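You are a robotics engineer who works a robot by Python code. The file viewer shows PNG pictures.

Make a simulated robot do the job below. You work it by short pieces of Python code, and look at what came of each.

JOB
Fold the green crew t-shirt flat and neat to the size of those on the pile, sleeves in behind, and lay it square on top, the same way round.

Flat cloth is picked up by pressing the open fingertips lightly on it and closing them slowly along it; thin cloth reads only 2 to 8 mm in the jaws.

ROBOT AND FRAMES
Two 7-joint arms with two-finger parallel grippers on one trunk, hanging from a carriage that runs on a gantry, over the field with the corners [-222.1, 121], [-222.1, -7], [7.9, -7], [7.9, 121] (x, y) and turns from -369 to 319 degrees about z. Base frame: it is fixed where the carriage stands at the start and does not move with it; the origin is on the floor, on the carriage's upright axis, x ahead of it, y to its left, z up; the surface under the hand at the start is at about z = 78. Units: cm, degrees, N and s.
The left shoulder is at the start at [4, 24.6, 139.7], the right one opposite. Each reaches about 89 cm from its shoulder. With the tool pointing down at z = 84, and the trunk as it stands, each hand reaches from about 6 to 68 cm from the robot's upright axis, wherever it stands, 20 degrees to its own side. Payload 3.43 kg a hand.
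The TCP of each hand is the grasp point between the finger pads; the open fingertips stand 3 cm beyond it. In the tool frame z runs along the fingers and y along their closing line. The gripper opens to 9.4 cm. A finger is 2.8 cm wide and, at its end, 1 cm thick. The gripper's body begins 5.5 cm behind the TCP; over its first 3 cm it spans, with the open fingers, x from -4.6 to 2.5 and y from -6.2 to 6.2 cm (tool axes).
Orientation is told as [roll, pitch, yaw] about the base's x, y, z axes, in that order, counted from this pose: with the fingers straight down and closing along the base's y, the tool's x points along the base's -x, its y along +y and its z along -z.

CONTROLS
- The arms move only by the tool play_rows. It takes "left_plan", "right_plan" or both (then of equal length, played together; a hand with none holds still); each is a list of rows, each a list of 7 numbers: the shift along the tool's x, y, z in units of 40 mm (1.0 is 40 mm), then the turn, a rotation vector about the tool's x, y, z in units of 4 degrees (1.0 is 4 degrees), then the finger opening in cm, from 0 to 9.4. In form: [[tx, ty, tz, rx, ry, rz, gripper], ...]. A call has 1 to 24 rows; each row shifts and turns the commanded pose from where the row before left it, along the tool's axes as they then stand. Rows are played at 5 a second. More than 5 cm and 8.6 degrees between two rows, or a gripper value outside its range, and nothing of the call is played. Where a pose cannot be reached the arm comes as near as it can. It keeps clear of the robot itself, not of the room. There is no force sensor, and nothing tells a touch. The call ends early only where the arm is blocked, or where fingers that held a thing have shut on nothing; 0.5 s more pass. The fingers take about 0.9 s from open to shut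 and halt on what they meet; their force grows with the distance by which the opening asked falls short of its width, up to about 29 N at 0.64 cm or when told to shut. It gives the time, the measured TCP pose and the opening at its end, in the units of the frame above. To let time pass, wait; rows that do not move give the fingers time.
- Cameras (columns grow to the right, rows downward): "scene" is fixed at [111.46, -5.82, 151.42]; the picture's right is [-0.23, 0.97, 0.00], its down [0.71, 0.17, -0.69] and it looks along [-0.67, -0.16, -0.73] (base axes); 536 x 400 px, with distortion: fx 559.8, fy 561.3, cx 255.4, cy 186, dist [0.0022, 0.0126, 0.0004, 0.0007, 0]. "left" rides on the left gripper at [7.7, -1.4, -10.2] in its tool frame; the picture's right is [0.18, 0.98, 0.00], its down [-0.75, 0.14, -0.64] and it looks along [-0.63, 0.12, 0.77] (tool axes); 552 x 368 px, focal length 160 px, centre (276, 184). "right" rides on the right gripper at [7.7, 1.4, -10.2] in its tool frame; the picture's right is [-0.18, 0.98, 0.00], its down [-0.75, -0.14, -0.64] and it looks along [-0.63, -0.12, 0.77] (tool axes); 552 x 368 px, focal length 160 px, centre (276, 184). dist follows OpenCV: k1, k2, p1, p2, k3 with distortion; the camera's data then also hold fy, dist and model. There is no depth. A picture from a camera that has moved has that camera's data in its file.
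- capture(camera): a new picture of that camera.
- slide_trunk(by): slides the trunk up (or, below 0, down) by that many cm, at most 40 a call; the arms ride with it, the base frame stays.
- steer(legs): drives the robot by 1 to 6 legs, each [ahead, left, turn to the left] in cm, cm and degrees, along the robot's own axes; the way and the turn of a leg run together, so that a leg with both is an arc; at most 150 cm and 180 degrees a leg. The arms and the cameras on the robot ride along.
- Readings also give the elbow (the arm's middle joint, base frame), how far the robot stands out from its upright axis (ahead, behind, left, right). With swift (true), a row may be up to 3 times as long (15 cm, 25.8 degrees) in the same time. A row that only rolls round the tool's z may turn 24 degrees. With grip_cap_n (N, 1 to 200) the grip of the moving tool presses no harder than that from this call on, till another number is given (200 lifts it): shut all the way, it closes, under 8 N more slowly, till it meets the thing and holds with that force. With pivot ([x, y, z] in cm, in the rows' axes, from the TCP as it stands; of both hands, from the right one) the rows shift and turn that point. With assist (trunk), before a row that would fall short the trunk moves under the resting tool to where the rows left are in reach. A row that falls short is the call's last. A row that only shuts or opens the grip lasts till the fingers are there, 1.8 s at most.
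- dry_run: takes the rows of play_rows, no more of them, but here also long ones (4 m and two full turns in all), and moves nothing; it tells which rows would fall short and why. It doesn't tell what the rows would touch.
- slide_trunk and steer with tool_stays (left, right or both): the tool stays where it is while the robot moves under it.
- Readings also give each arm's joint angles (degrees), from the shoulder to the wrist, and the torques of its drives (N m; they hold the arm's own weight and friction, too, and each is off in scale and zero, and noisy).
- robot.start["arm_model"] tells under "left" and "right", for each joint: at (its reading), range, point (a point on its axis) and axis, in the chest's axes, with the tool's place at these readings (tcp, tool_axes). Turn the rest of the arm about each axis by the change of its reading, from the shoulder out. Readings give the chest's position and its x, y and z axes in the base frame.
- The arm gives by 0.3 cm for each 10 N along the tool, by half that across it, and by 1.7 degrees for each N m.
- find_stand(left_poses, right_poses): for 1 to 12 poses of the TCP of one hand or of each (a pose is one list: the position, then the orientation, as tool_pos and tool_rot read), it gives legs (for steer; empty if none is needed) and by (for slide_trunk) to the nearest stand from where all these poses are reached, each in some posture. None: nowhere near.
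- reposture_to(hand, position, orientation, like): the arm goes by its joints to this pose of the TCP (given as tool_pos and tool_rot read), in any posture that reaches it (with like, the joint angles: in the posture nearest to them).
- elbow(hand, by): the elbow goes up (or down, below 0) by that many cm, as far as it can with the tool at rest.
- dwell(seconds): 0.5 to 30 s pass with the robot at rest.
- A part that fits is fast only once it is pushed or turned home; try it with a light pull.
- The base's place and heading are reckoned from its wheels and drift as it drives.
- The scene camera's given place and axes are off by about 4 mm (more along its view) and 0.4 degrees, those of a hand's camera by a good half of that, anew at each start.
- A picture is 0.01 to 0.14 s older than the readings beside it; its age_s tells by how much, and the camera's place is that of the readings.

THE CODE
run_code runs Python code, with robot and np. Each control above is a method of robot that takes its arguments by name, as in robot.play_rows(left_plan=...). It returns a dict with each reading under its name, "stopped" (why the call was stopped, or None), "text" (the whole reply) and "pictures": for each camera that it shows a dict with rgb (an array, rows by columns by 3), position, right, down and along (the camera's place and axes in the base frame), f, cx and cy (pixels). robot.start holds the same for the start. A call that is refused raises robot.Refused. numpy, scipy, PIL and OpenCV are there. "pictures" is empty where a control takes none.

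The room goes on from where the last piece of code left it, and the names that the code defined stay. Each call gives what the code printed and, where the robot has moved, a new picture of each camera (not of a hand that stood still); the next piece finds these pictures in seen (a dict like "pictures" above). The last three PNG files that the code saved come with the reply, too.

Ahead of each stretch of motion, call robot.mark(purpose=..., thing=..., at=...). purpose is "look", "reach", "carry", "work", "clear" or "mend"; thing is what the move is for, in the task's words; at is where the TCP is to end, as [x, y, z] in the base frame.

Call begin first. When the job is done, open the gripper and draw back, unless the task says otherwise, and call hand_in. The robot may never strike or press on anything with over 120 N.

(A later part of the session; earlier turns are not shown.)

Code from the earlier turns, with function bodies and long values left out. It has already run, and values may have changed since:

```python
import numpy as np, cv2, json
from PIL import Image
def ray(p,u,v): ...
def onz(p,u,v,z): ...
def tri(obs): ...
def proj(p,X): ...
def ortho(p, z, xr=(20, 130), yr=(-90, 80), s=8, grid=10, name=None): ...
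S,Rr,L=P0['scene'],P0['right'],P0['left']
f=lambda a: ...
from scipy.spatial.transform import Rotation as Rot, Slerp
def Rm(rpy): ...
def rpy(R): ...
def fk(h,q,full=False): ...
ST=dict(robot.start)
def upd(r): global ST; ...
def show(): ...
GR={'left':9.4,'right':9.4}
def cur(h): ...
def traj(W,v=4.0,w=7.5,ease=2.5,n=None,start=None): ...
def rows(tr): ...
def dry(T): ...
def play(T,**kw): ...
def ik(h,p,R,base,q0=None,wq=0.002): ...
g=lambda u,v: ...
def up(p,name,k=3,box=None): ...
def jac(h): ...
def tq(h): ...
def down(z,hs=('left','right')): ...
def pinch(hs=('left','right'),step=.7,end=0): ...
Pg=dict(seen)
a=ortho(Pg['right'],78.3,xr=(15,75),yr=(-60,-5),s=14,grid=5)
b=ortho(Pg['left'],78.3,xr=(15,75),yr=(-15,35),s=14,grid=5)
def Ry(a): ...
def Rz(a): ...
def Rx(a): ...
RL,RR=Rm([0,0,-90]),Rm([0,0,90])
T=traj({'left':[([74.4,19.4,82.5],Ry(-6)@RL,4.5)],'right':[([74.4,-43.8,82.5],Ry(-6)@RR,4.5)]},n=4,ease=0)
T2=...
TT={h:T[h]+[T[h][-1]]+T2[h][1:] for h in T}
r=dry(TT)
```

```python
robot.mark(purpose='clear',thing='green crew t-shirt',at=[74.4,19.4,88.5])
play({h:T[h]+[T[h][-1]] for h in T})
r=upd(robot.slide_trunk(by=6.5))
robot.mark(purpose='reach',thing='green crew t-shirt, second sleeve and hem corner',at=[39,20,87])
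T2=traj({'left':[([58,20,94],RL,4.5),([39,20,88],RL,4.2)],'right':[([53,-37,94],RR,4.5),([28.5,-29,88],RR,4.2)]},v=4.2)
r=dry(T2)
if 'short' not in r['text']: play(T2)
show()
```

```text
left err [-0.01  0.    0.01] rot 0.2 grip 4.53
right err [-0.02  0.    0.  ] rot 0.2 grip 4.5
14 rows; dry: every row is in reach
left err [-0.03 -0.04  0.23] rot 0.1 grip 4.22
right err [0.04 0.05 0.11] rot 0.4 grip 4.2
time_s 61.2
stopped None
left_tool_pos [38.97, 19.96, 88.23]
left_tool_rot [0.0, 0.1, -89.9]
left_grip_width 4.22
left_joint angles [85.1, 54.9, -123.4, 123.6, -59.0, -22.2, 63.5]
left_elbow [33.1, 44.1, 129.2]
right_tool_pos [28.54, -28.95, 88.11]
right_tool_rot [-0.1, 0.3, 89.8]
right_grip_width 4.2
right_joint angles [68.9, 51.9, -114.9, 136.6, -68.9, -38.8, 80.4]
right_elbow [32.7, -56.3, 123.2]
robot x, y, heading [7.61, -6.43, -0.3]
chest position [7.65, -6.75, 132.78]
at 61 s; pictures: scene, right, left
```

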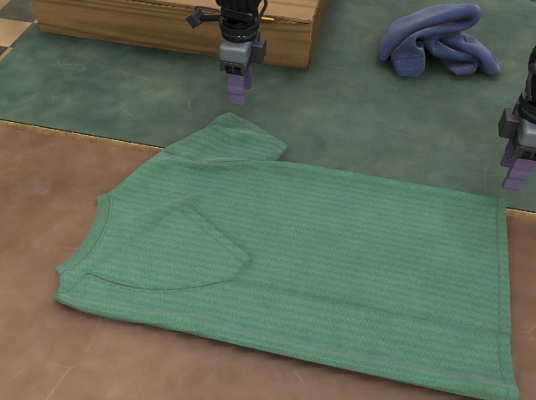

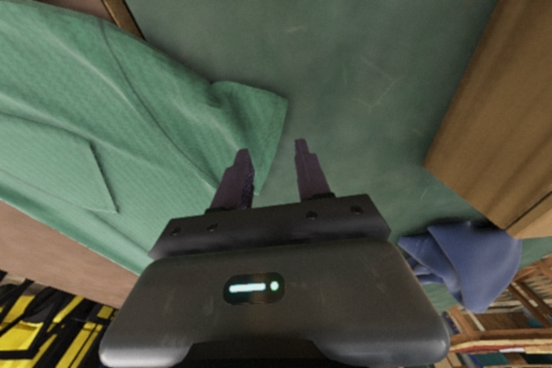

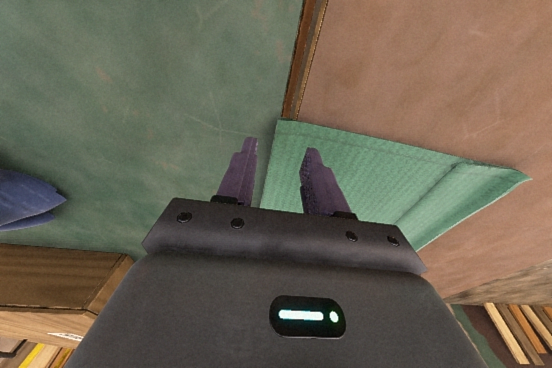

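```python
Pi=dict(seen)
ortho(Pi['scene'],78.3,xr=(18,84),yr=(-56,30),s=16,grid=5,name='a.png')
a=ortho(Pi['right'],78.2,xr=(18,80),yr=(-50,-8),s=16,grid=5)
b=ortho(Pi['left'],78.2,xr=(18,80),yr=(-10,30),s=16,grid=5)
Image.fromarray(np.hstack([b,a])).save('b.png')
up(Pi['scene'],'c.png',3)
```

```text
at 61 s; pictures: a.png, b.png, c.png
```

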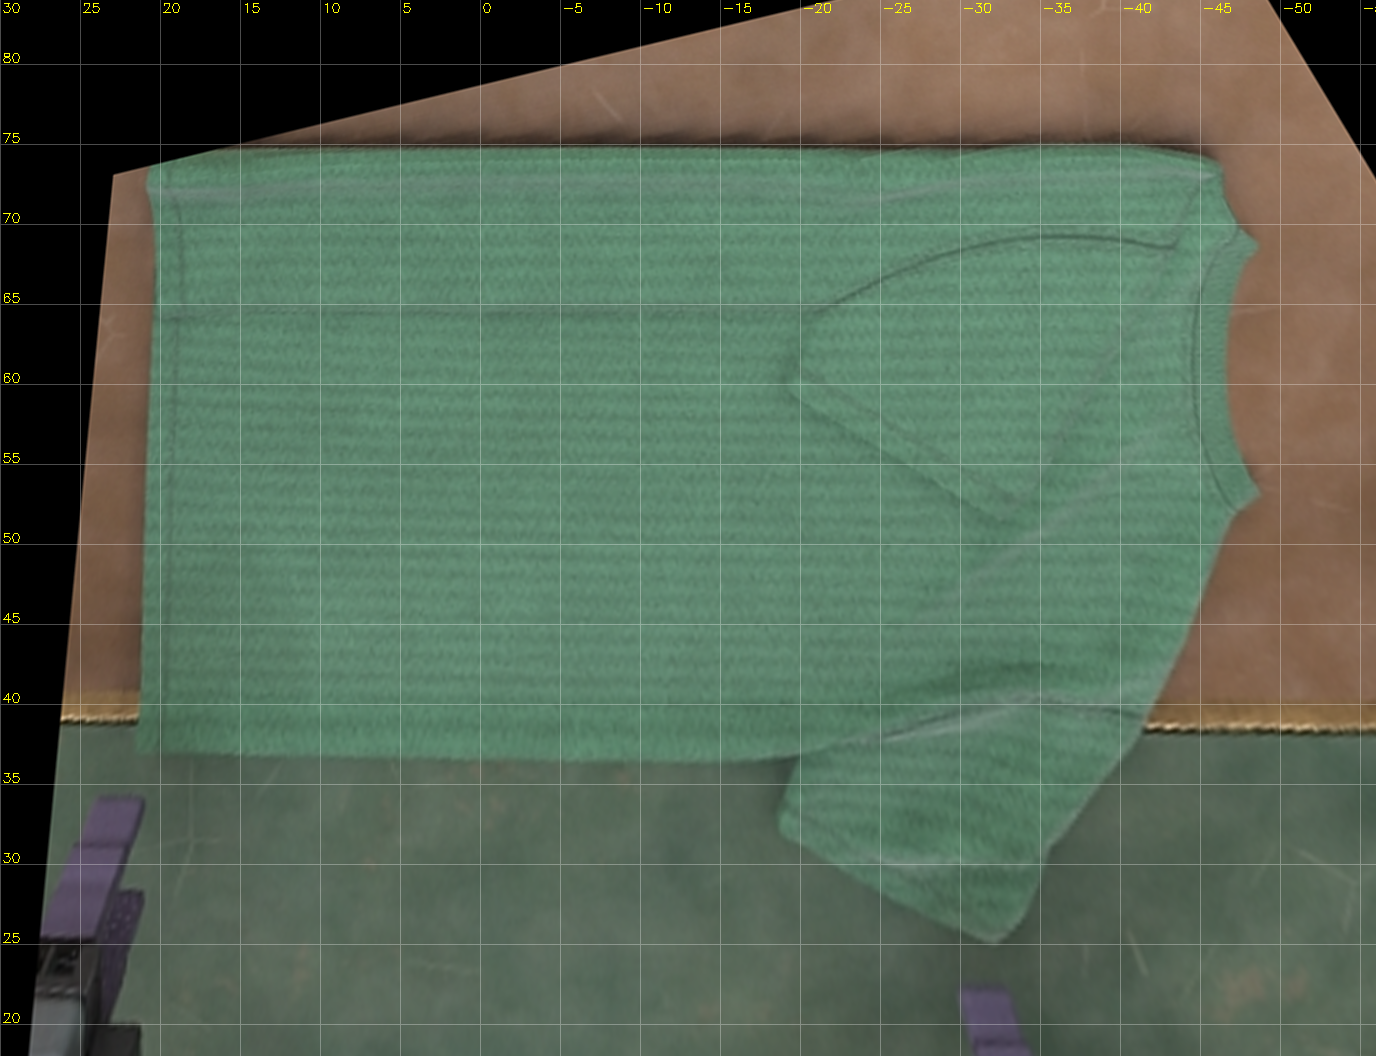

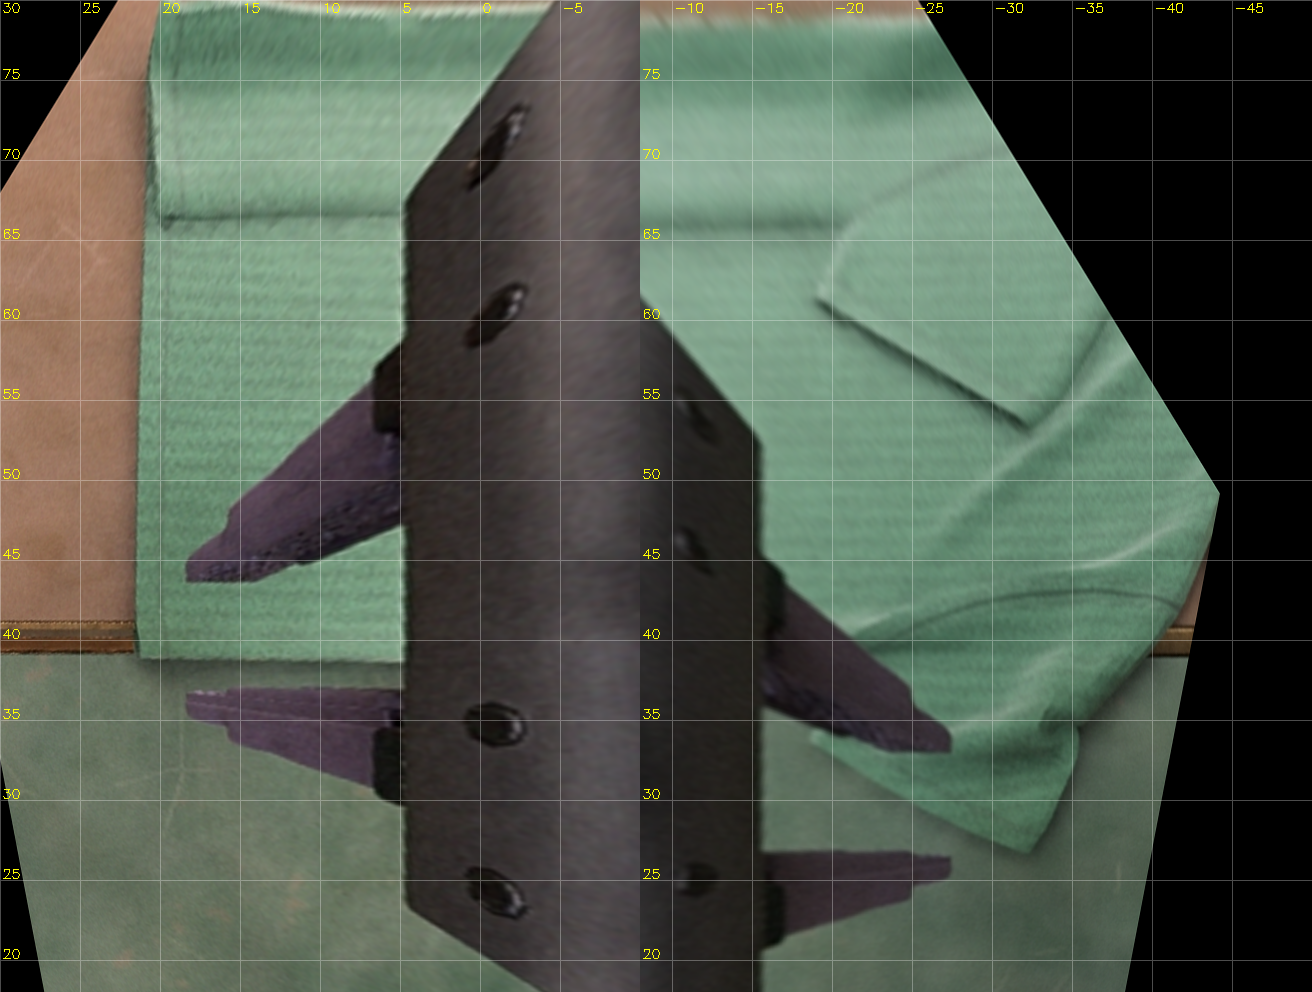

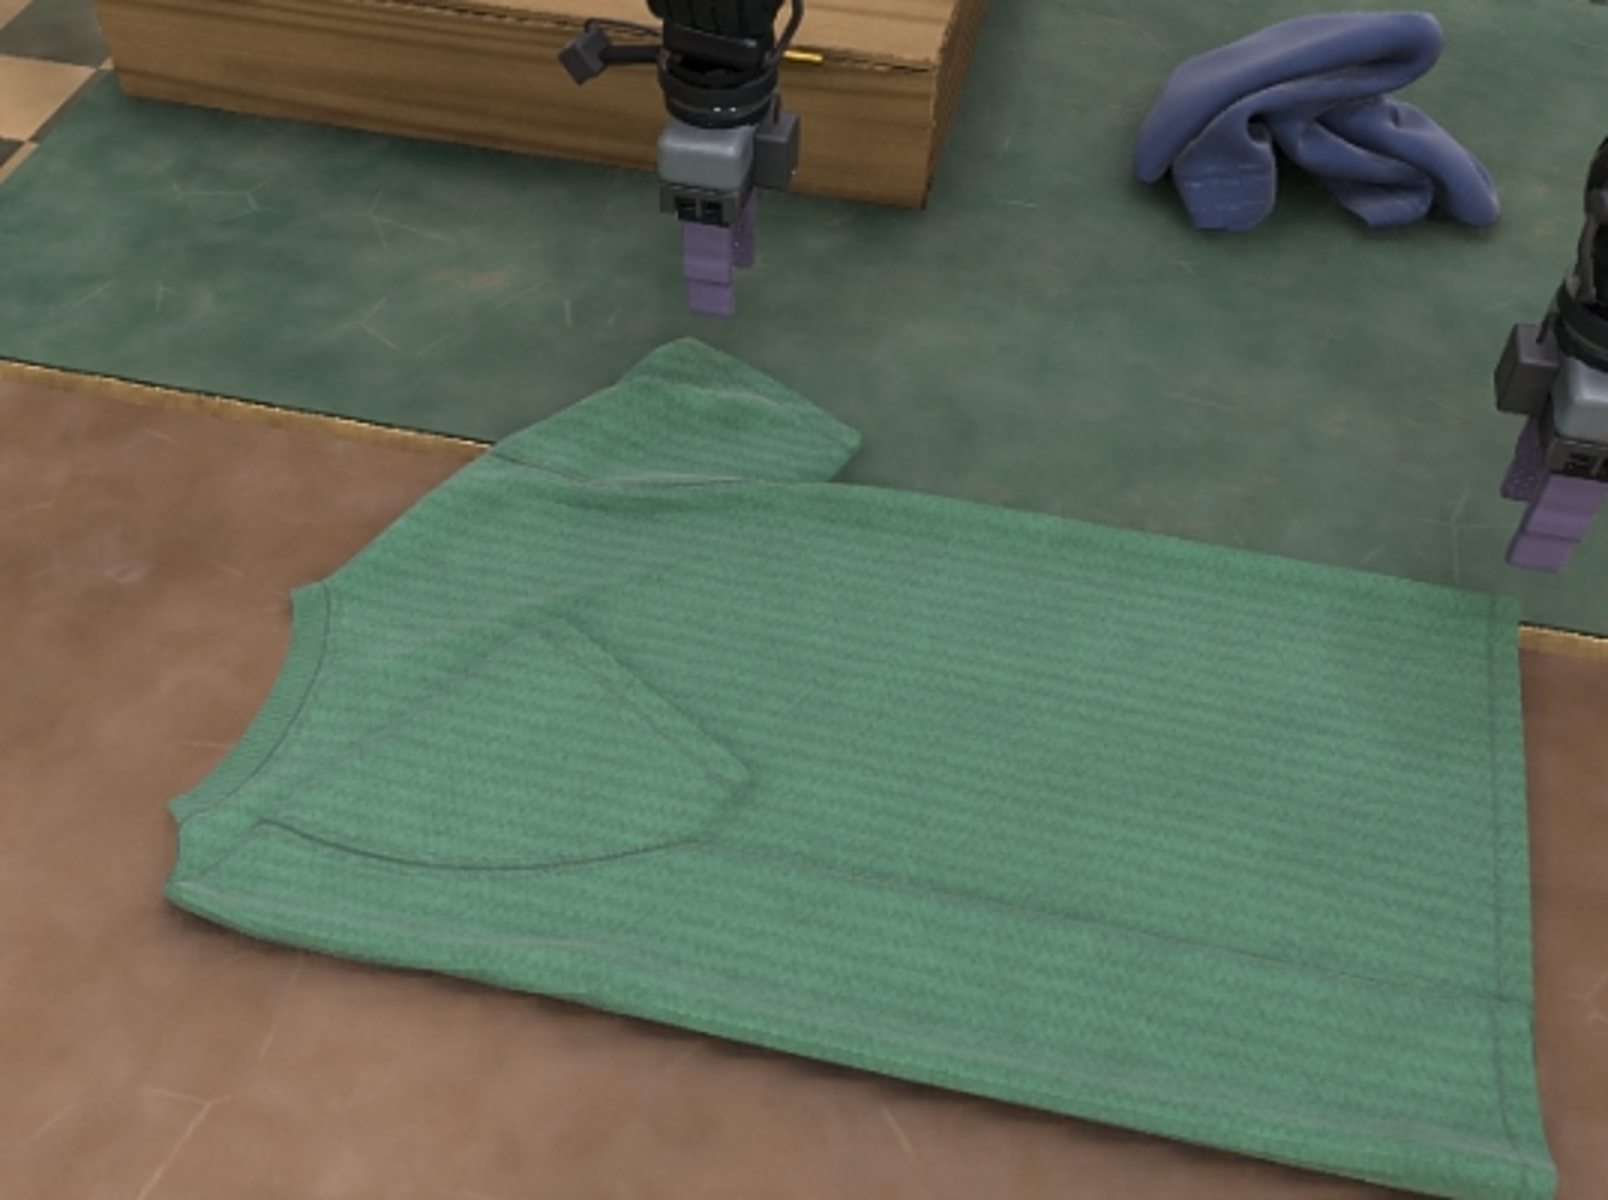

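```python
obs=[([31.64,-28.95,85.11],(710.5,314)),([42.08,19.96,85.23],(1532.5,569)),
     ([46.3+1.4,2.1-5.2,99.16],(1134,368)),([46.3+1.4,2.1+5.2,99.16],(1360,403)),([43.46+1.4,-45.12-5.2,104.65],(232,108)),([43.46+1.4,-45.12+5.2,104.65],(425,135))]
for X,(u,v) in obs:
    print(X,(onz(S,f(u),f(v),X[2])-X).round(2))
up(Pi['left'],'a.png',8,(230,90,400,220));up(Pi['right'],'b.png',7,(130,50,330,220));up(Pi['scene'],'c.png',10,(440,160,536,260))
```

```text
[31.64, -28.95, 85.11] [-1.06 -0.01  0.  ]
[42.08, 19.96, 85.23] [-0.51 -0.18  0.  ]
[47.699999999999996, -3.1, 99.16] [-0.73 -0.13  0.  ]
[47.699999999999996, 7.300000000000001, 99.16] [-0.66 -0.01  0.  ]
[44.86, -50.32, 104.65] [-1.   -0.07  0.  ]
[44.86, -39.919999999999995, 104.65] [-0.98  0.1   0.  ]
at 61 s; pictures: a.png, b.png, c.png
```

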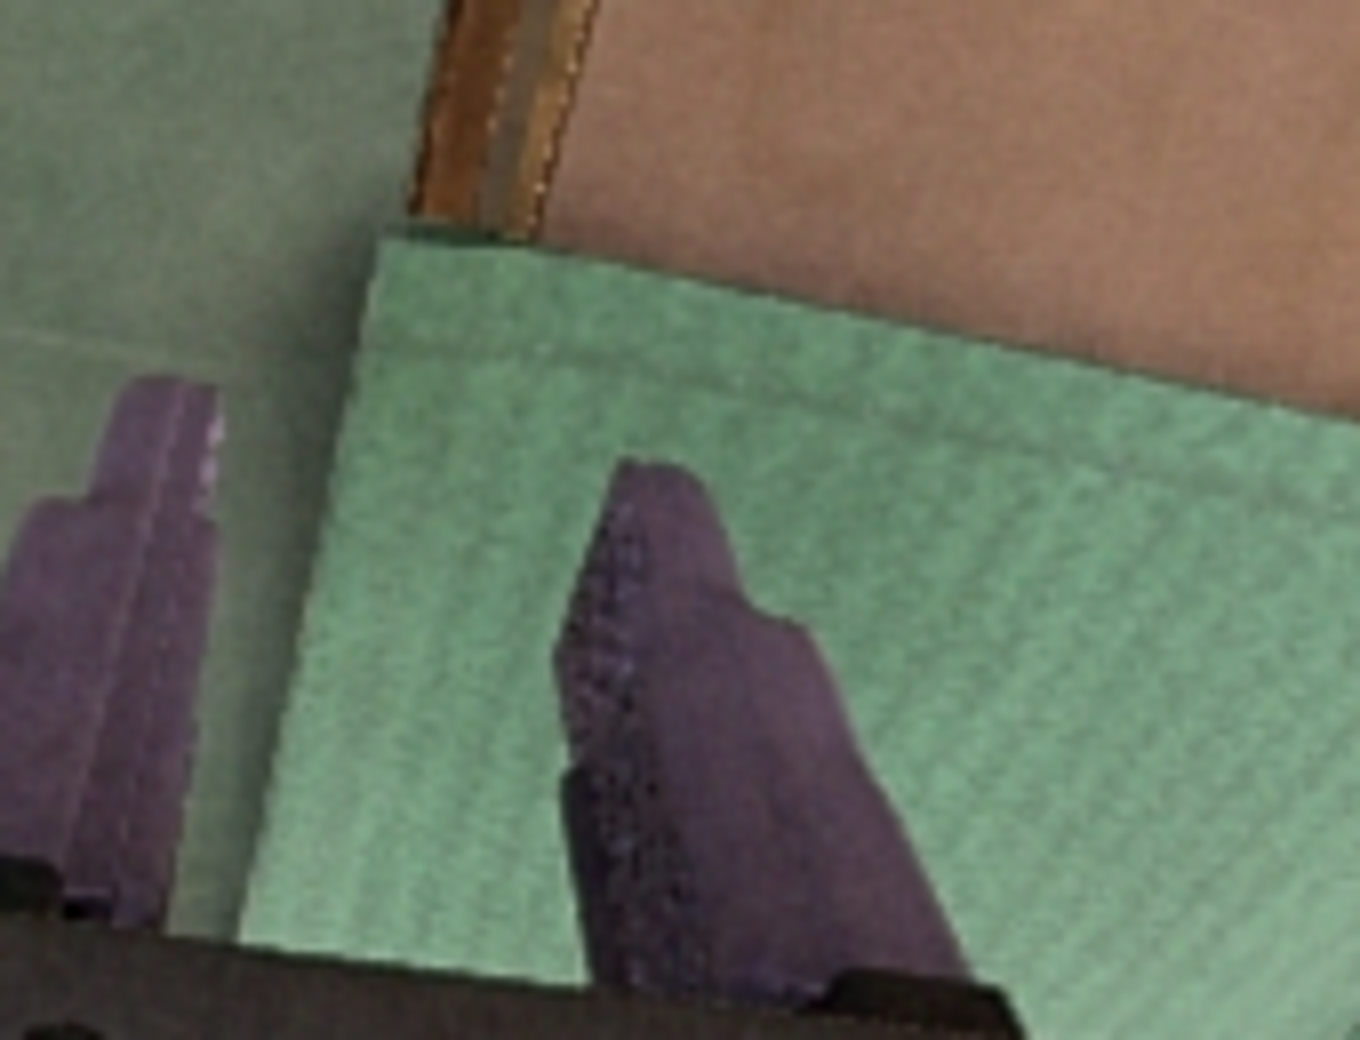

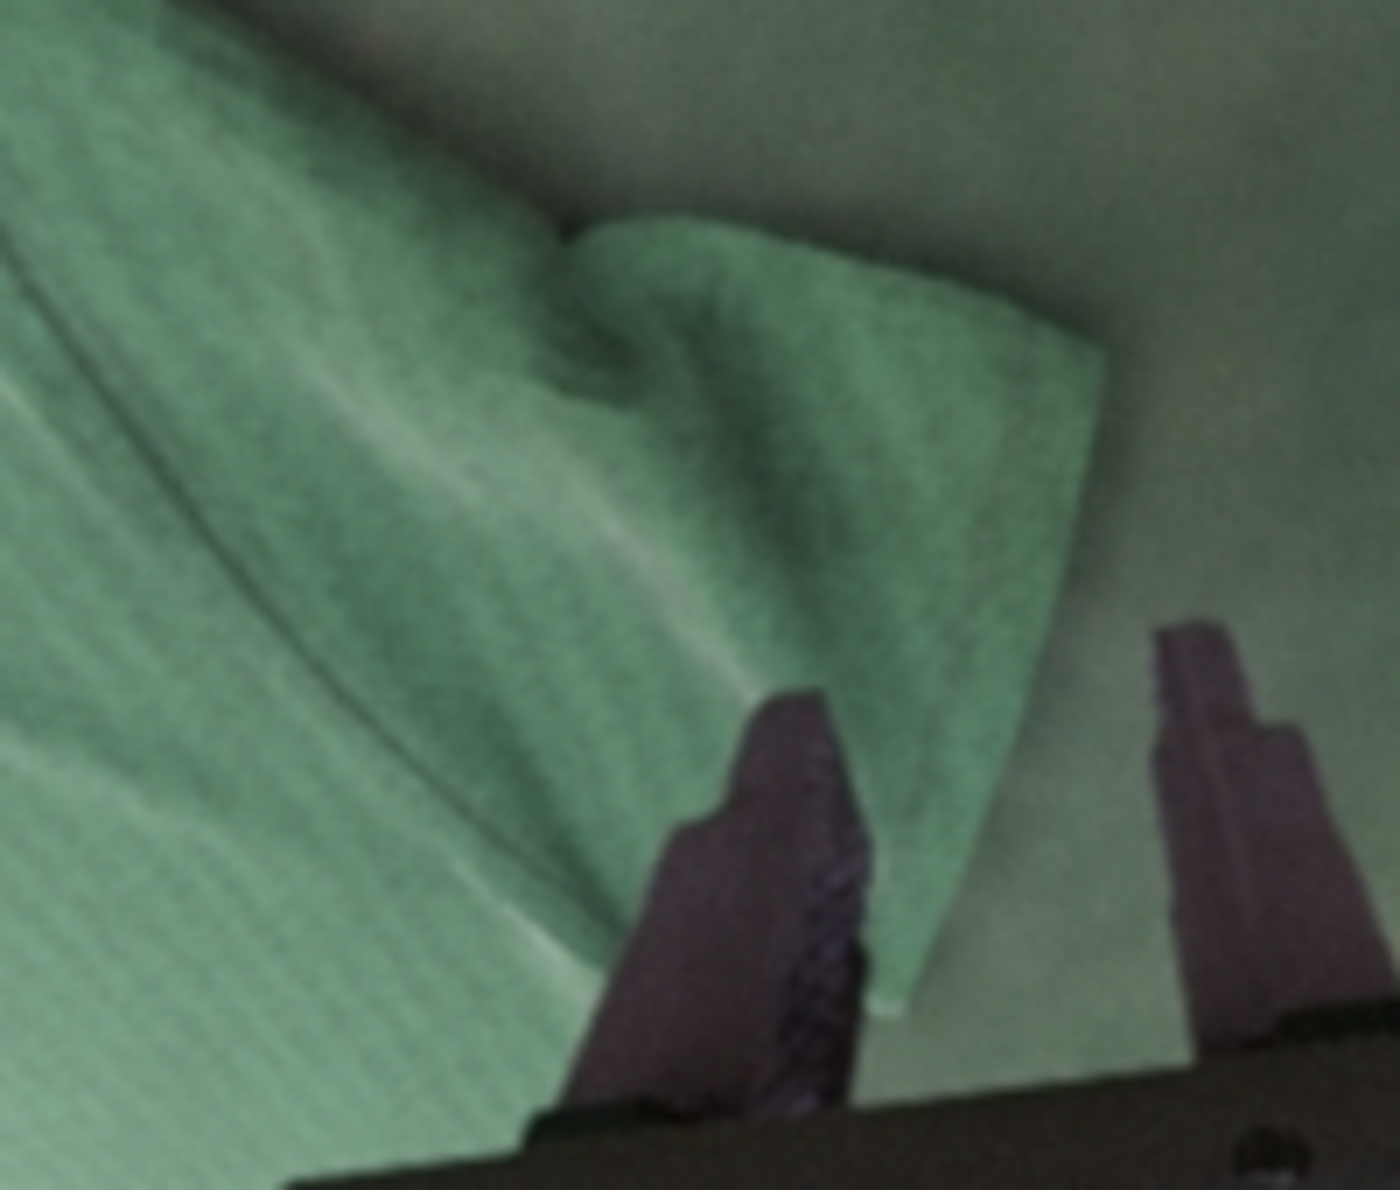

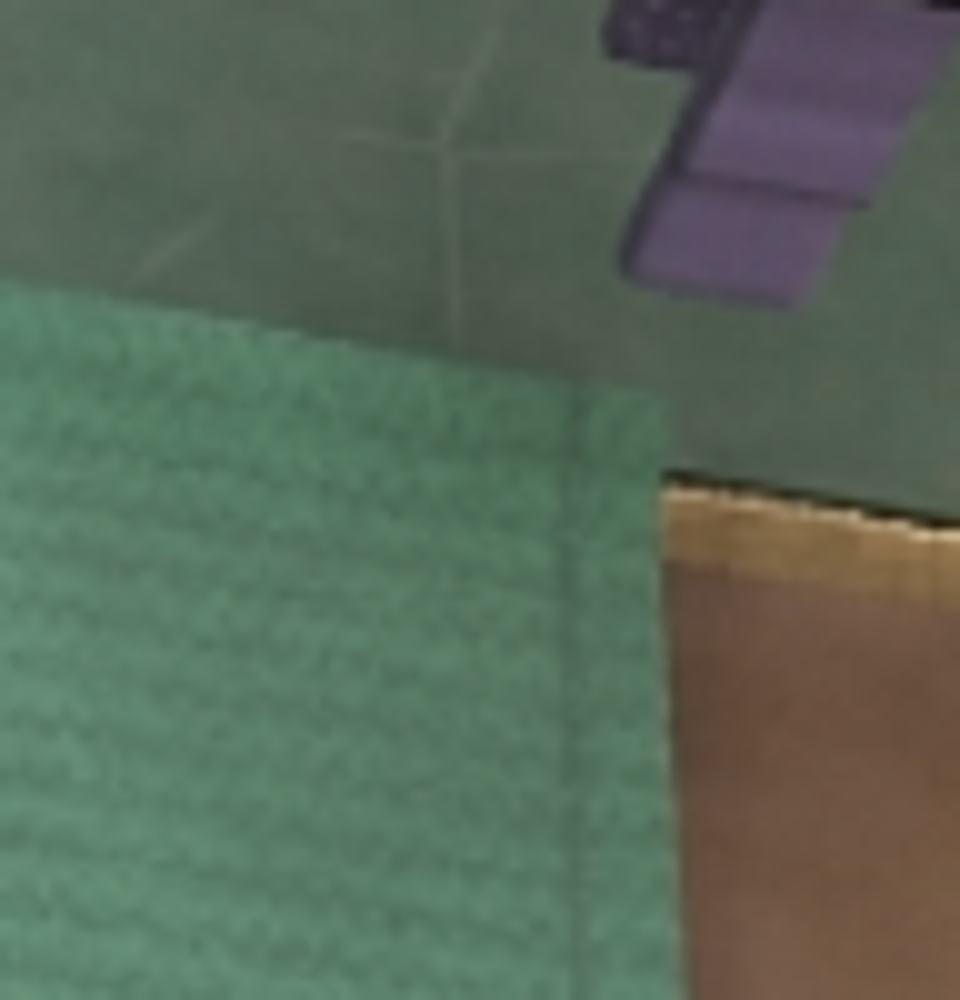

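```python
robot.mark(purpose='reach',thing='green crew t-shirt, second sleeve and hem corner',at=[39.6,19.9,81.2])
T=traj({'left':[([39.6,19.9,82.6],RL,3.8)],'right':[([30.2,-29.6,82.6],RR,4.2)]},v=2.2,ease=2)
play(T)
Pj={c:robot.capture(camera=c)['pictures'][c] for c in('left','right')}
up(Pj['left'],'a.png',8,(200,70,370,200));up(Pj['right'],'b.png',8,(180,70,350,200))
t0={h:tq(h) for h in GR}
```

```text
left err [ 0.07  0.01 -0.04] rot 0.2 grip 3.92
right err [0. 0. 0.] rot 0.3 grip 4.2
at 63 s; pictures: scene, right, left, a.png, b.png
```

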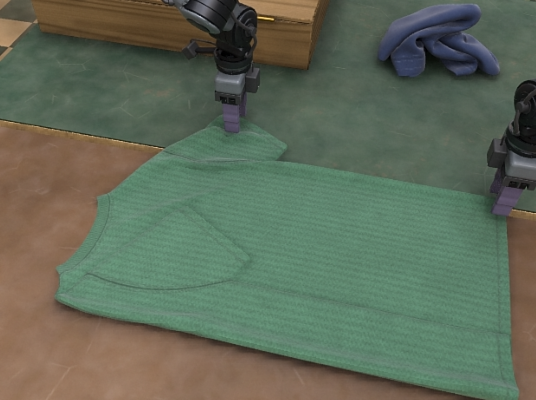

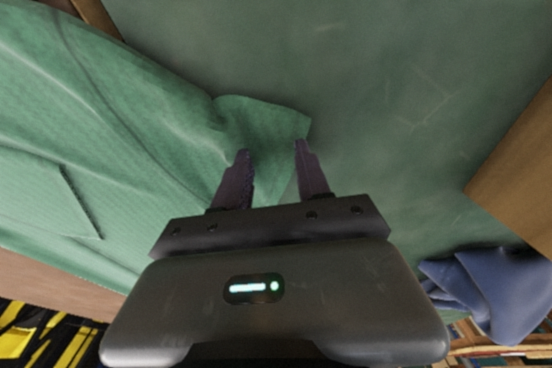

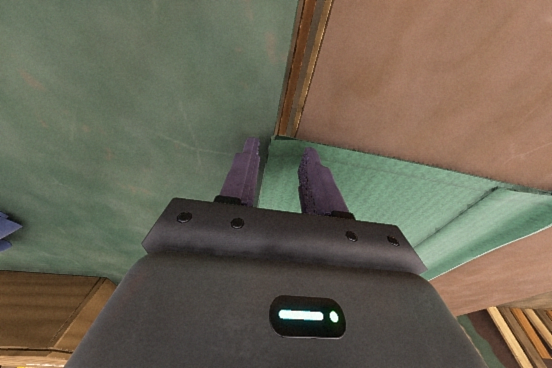

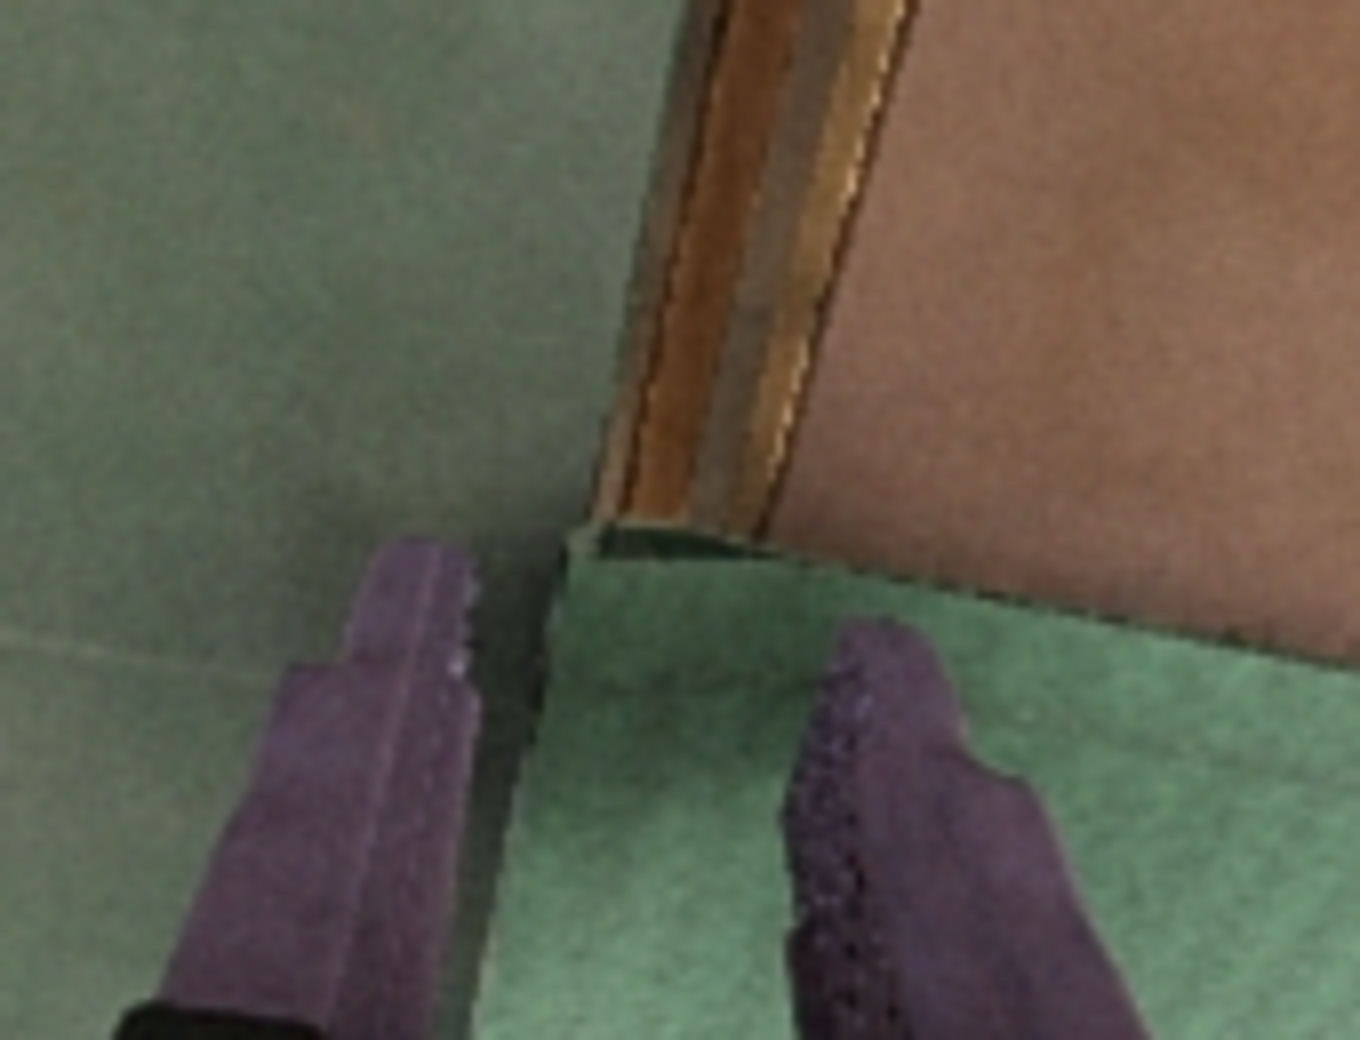

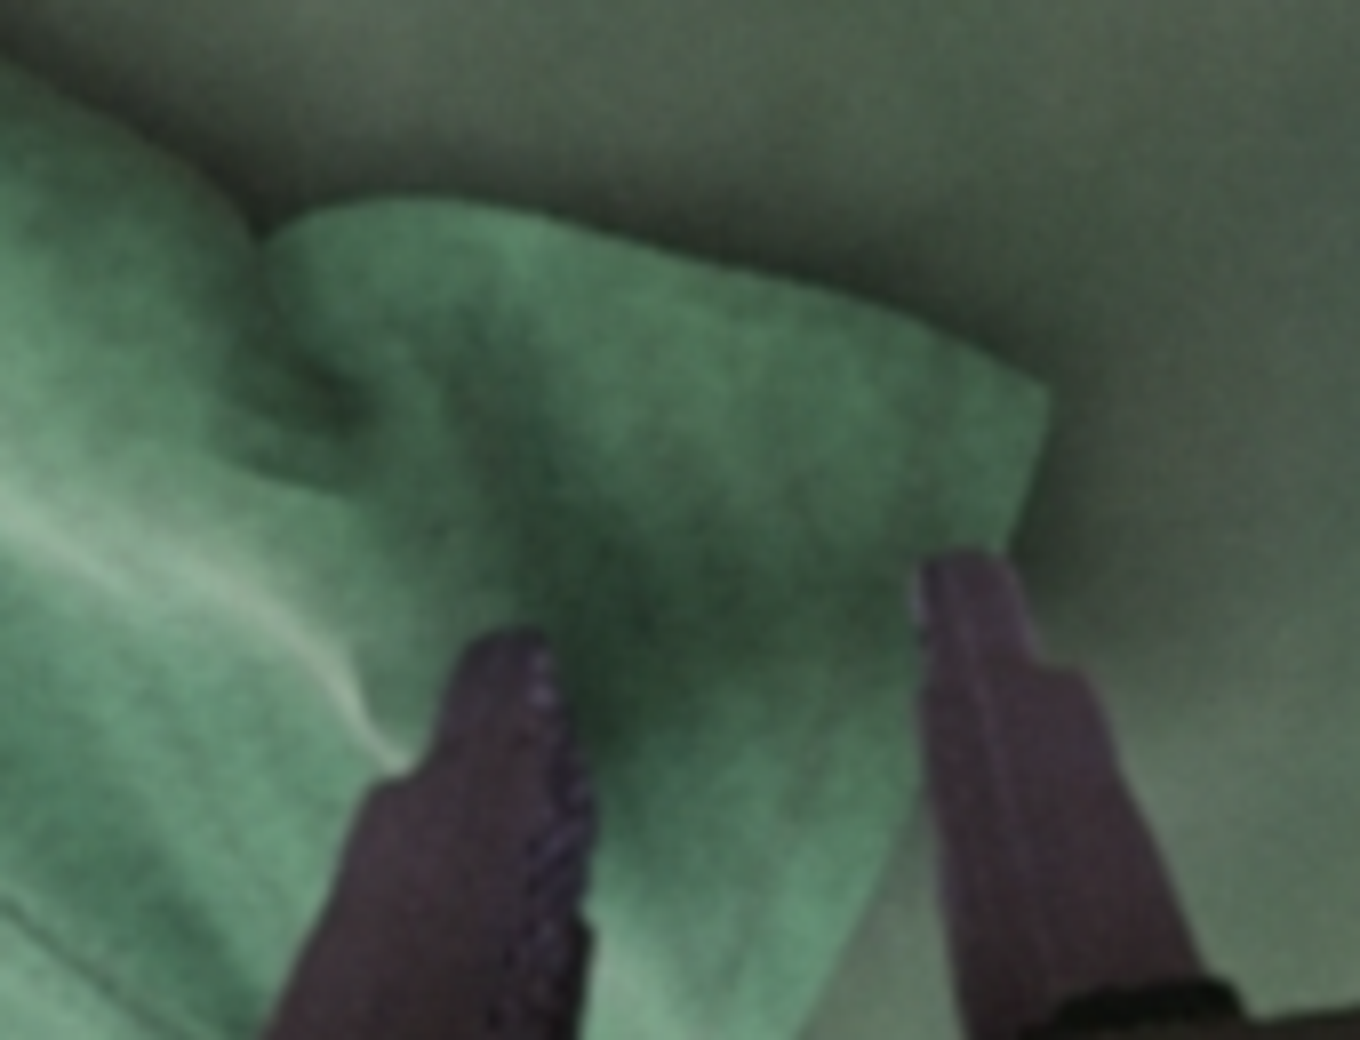

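```python
down(81.0)
Pj={c:robot.capture(camera=c)['pictures'][c] for c in('left','right')}
up(Pj['left'],'a.png',8,(200,70,370,200));up(Pj['right'],'b.png',8,(180,70,350,200))
```

```text
left err [ 0.04 -0.04  0.23] rot 0.3 grip 3.9
right err [0.07 0.03 0.28] rot 0.1 grip 4.2
left [39.71 19.87 81.23] [-2.15 -0.34 -1.15 -0.94  0.22  0.1   0.09] Fz 7.1
right [ 30.27 -29.57  81.28] [-1.3  -0.91 -0.66 -1.81  0.28  0.13  0.11] Fz 7.1
at 63 s; pictures: scene, right, left, a.png, b.png
```

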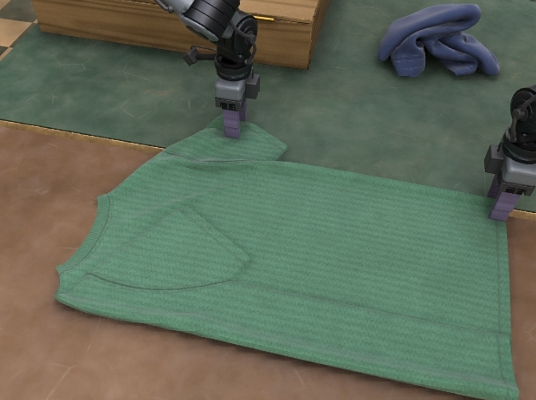

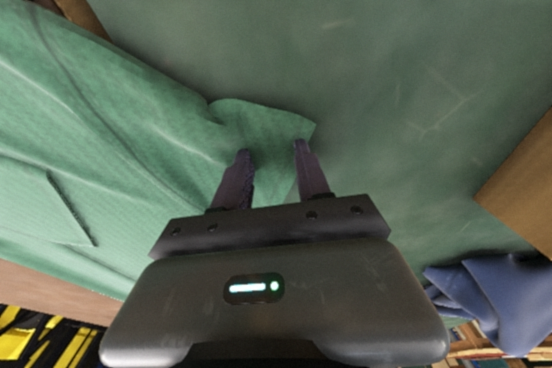

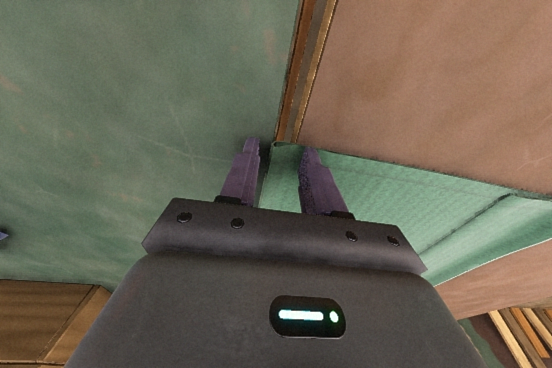

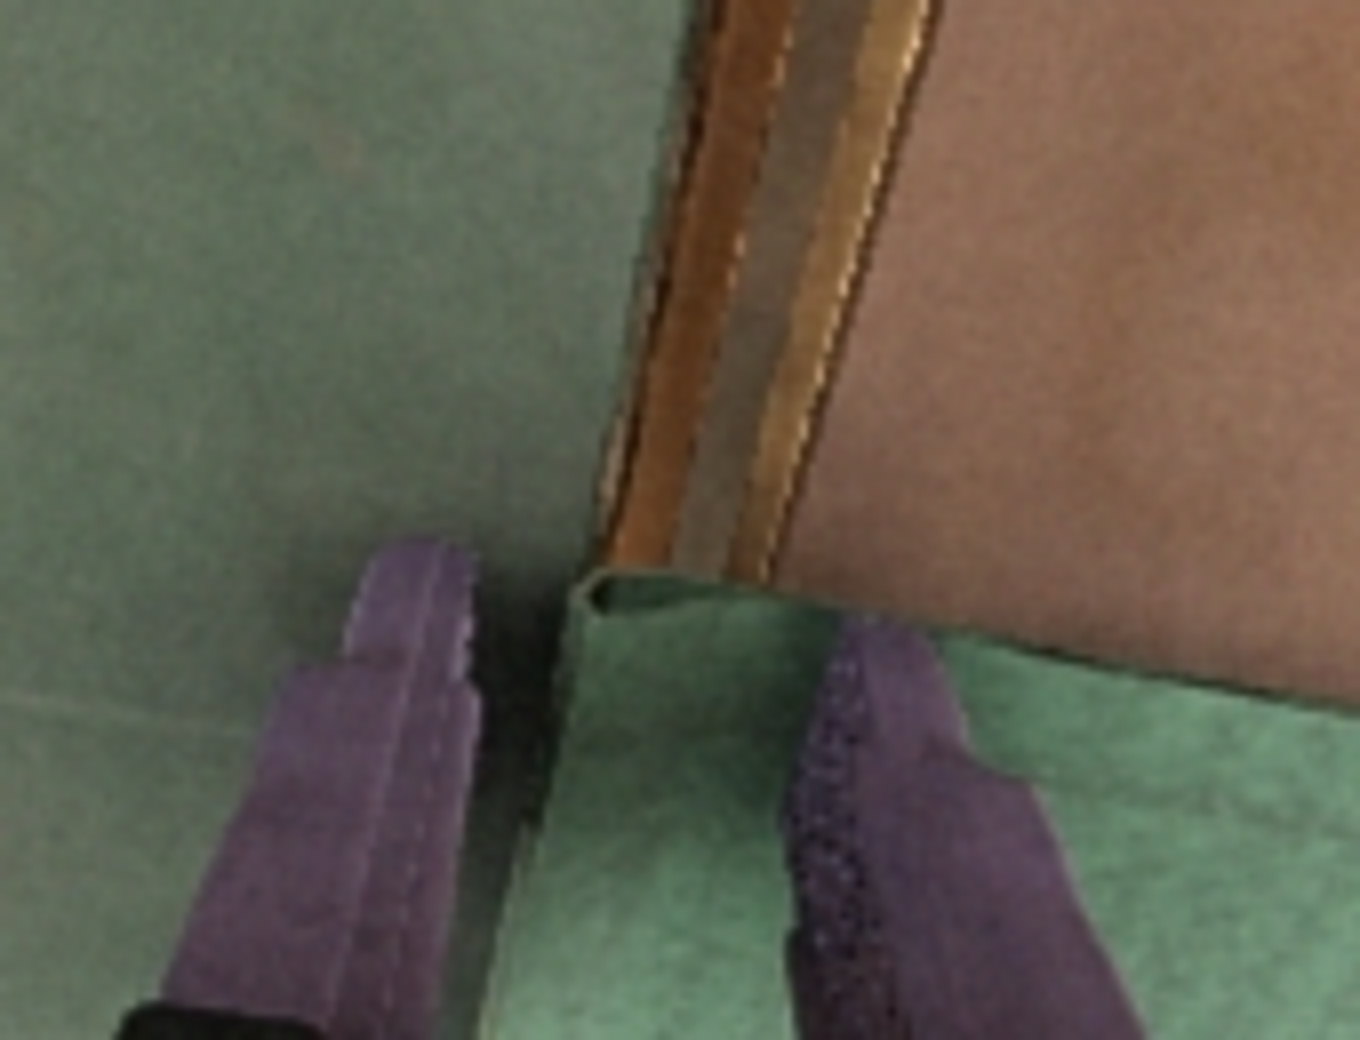

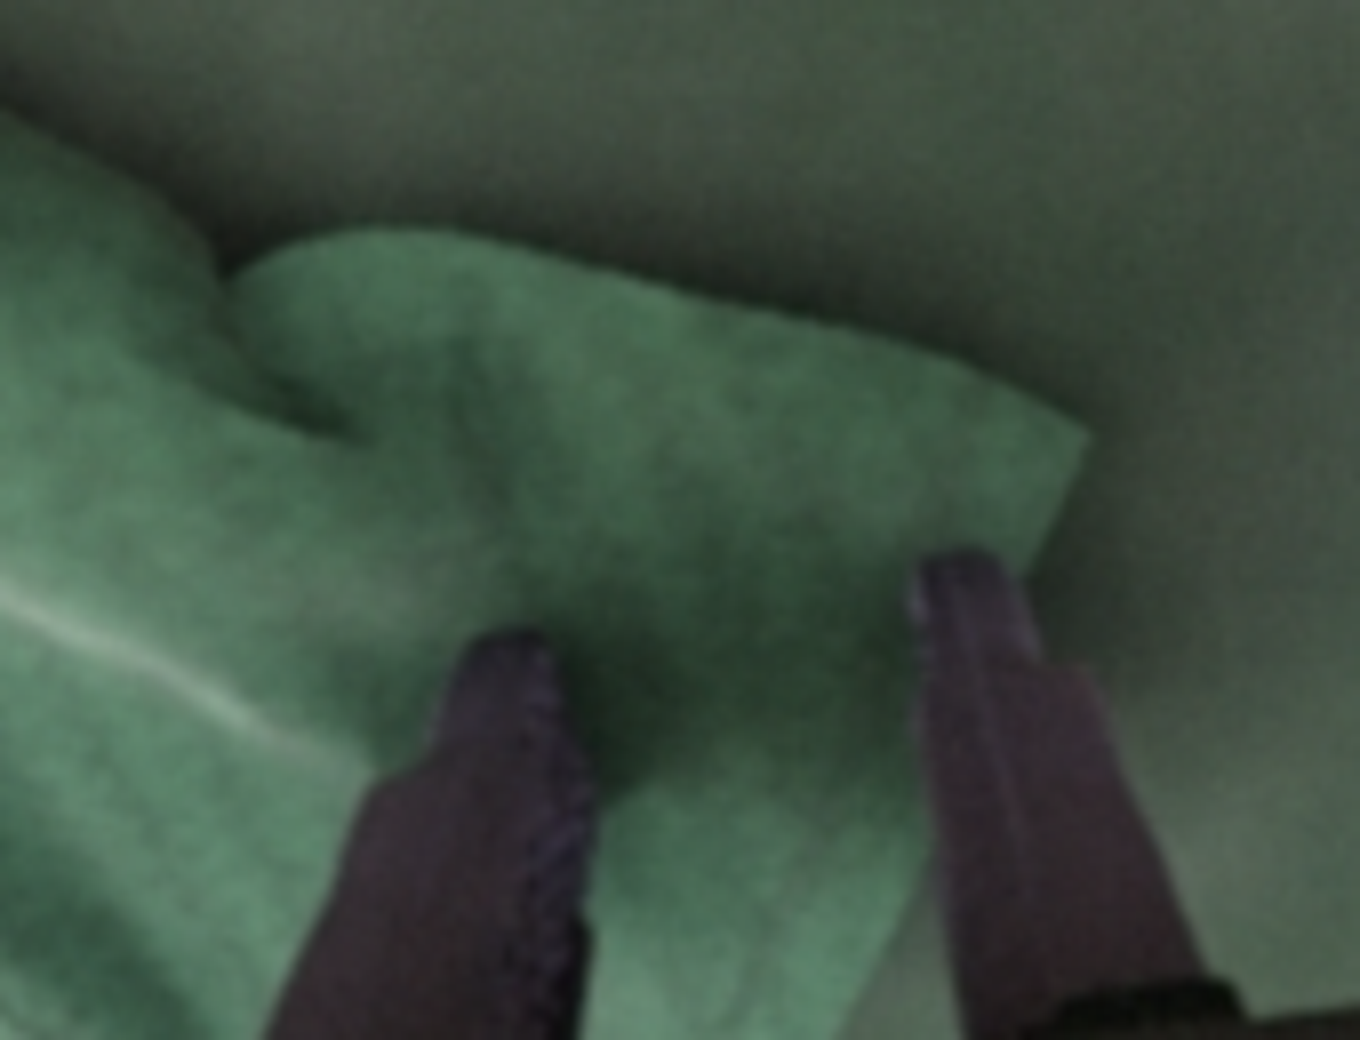

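```python
robot.mark(purpose='work',thing='green crew t-shirt, pinch the cuff and hem corner',at=[41.3,19.9,81.2])
gl=list(np.linspace(3.9,1.3,8)[1:])+[0,0];gr=list(np.linspace(4.2,1.3,8)[1:])+[0,0]
sh=[.172]*7+[.4,0]
r=upd(robot.play_rows(left_plan=[[0,s_/4,0,0,0,0,float(g_)] for s_,g_ in zip(sh,gl)],right_plan=[[0,0,0,0,0,0,float(g_)] for g_ in gr]))
GR.update(left=0,right=0);show()
Pj={c:robot.capture(camera=c)['pictures'][c] for c in('left','right')}
up(Pj['left'],'a.png',8,(200,70,370,200));up(Pj['right'],'b.png',8,(180,70,350,200))
```

```text
time_s 65.3
stopped None
left_tool_pos [41.18, 19.91, 81.26]
left_tool_rot [-0.3, -0.3, -90.3]
left_grip_width 0.33
left_joint angles [76.3, 49.5, -123.4, 110.2, -50.3, -22.0, 55.0]
left_elbow [34.6, 41.9, 125.4]
right_tool_pos [30.29, -29.49, 81.29]
right_tool_rot [0.4, -0.3, 90.1]
right_grip_width 0.47
right_joint angles [62.6, 51.5, -116.7, 123.7, -55.0, -39.2, 63.4]
right_elbow [31.6, -56.2, 120.8]
robot x, y, heading [7.6, -6.43, -0.2]
chest position [7.66, -6.75, 132.73]
at 65 s; pictures: scene, right, left, a.png, b.png
```

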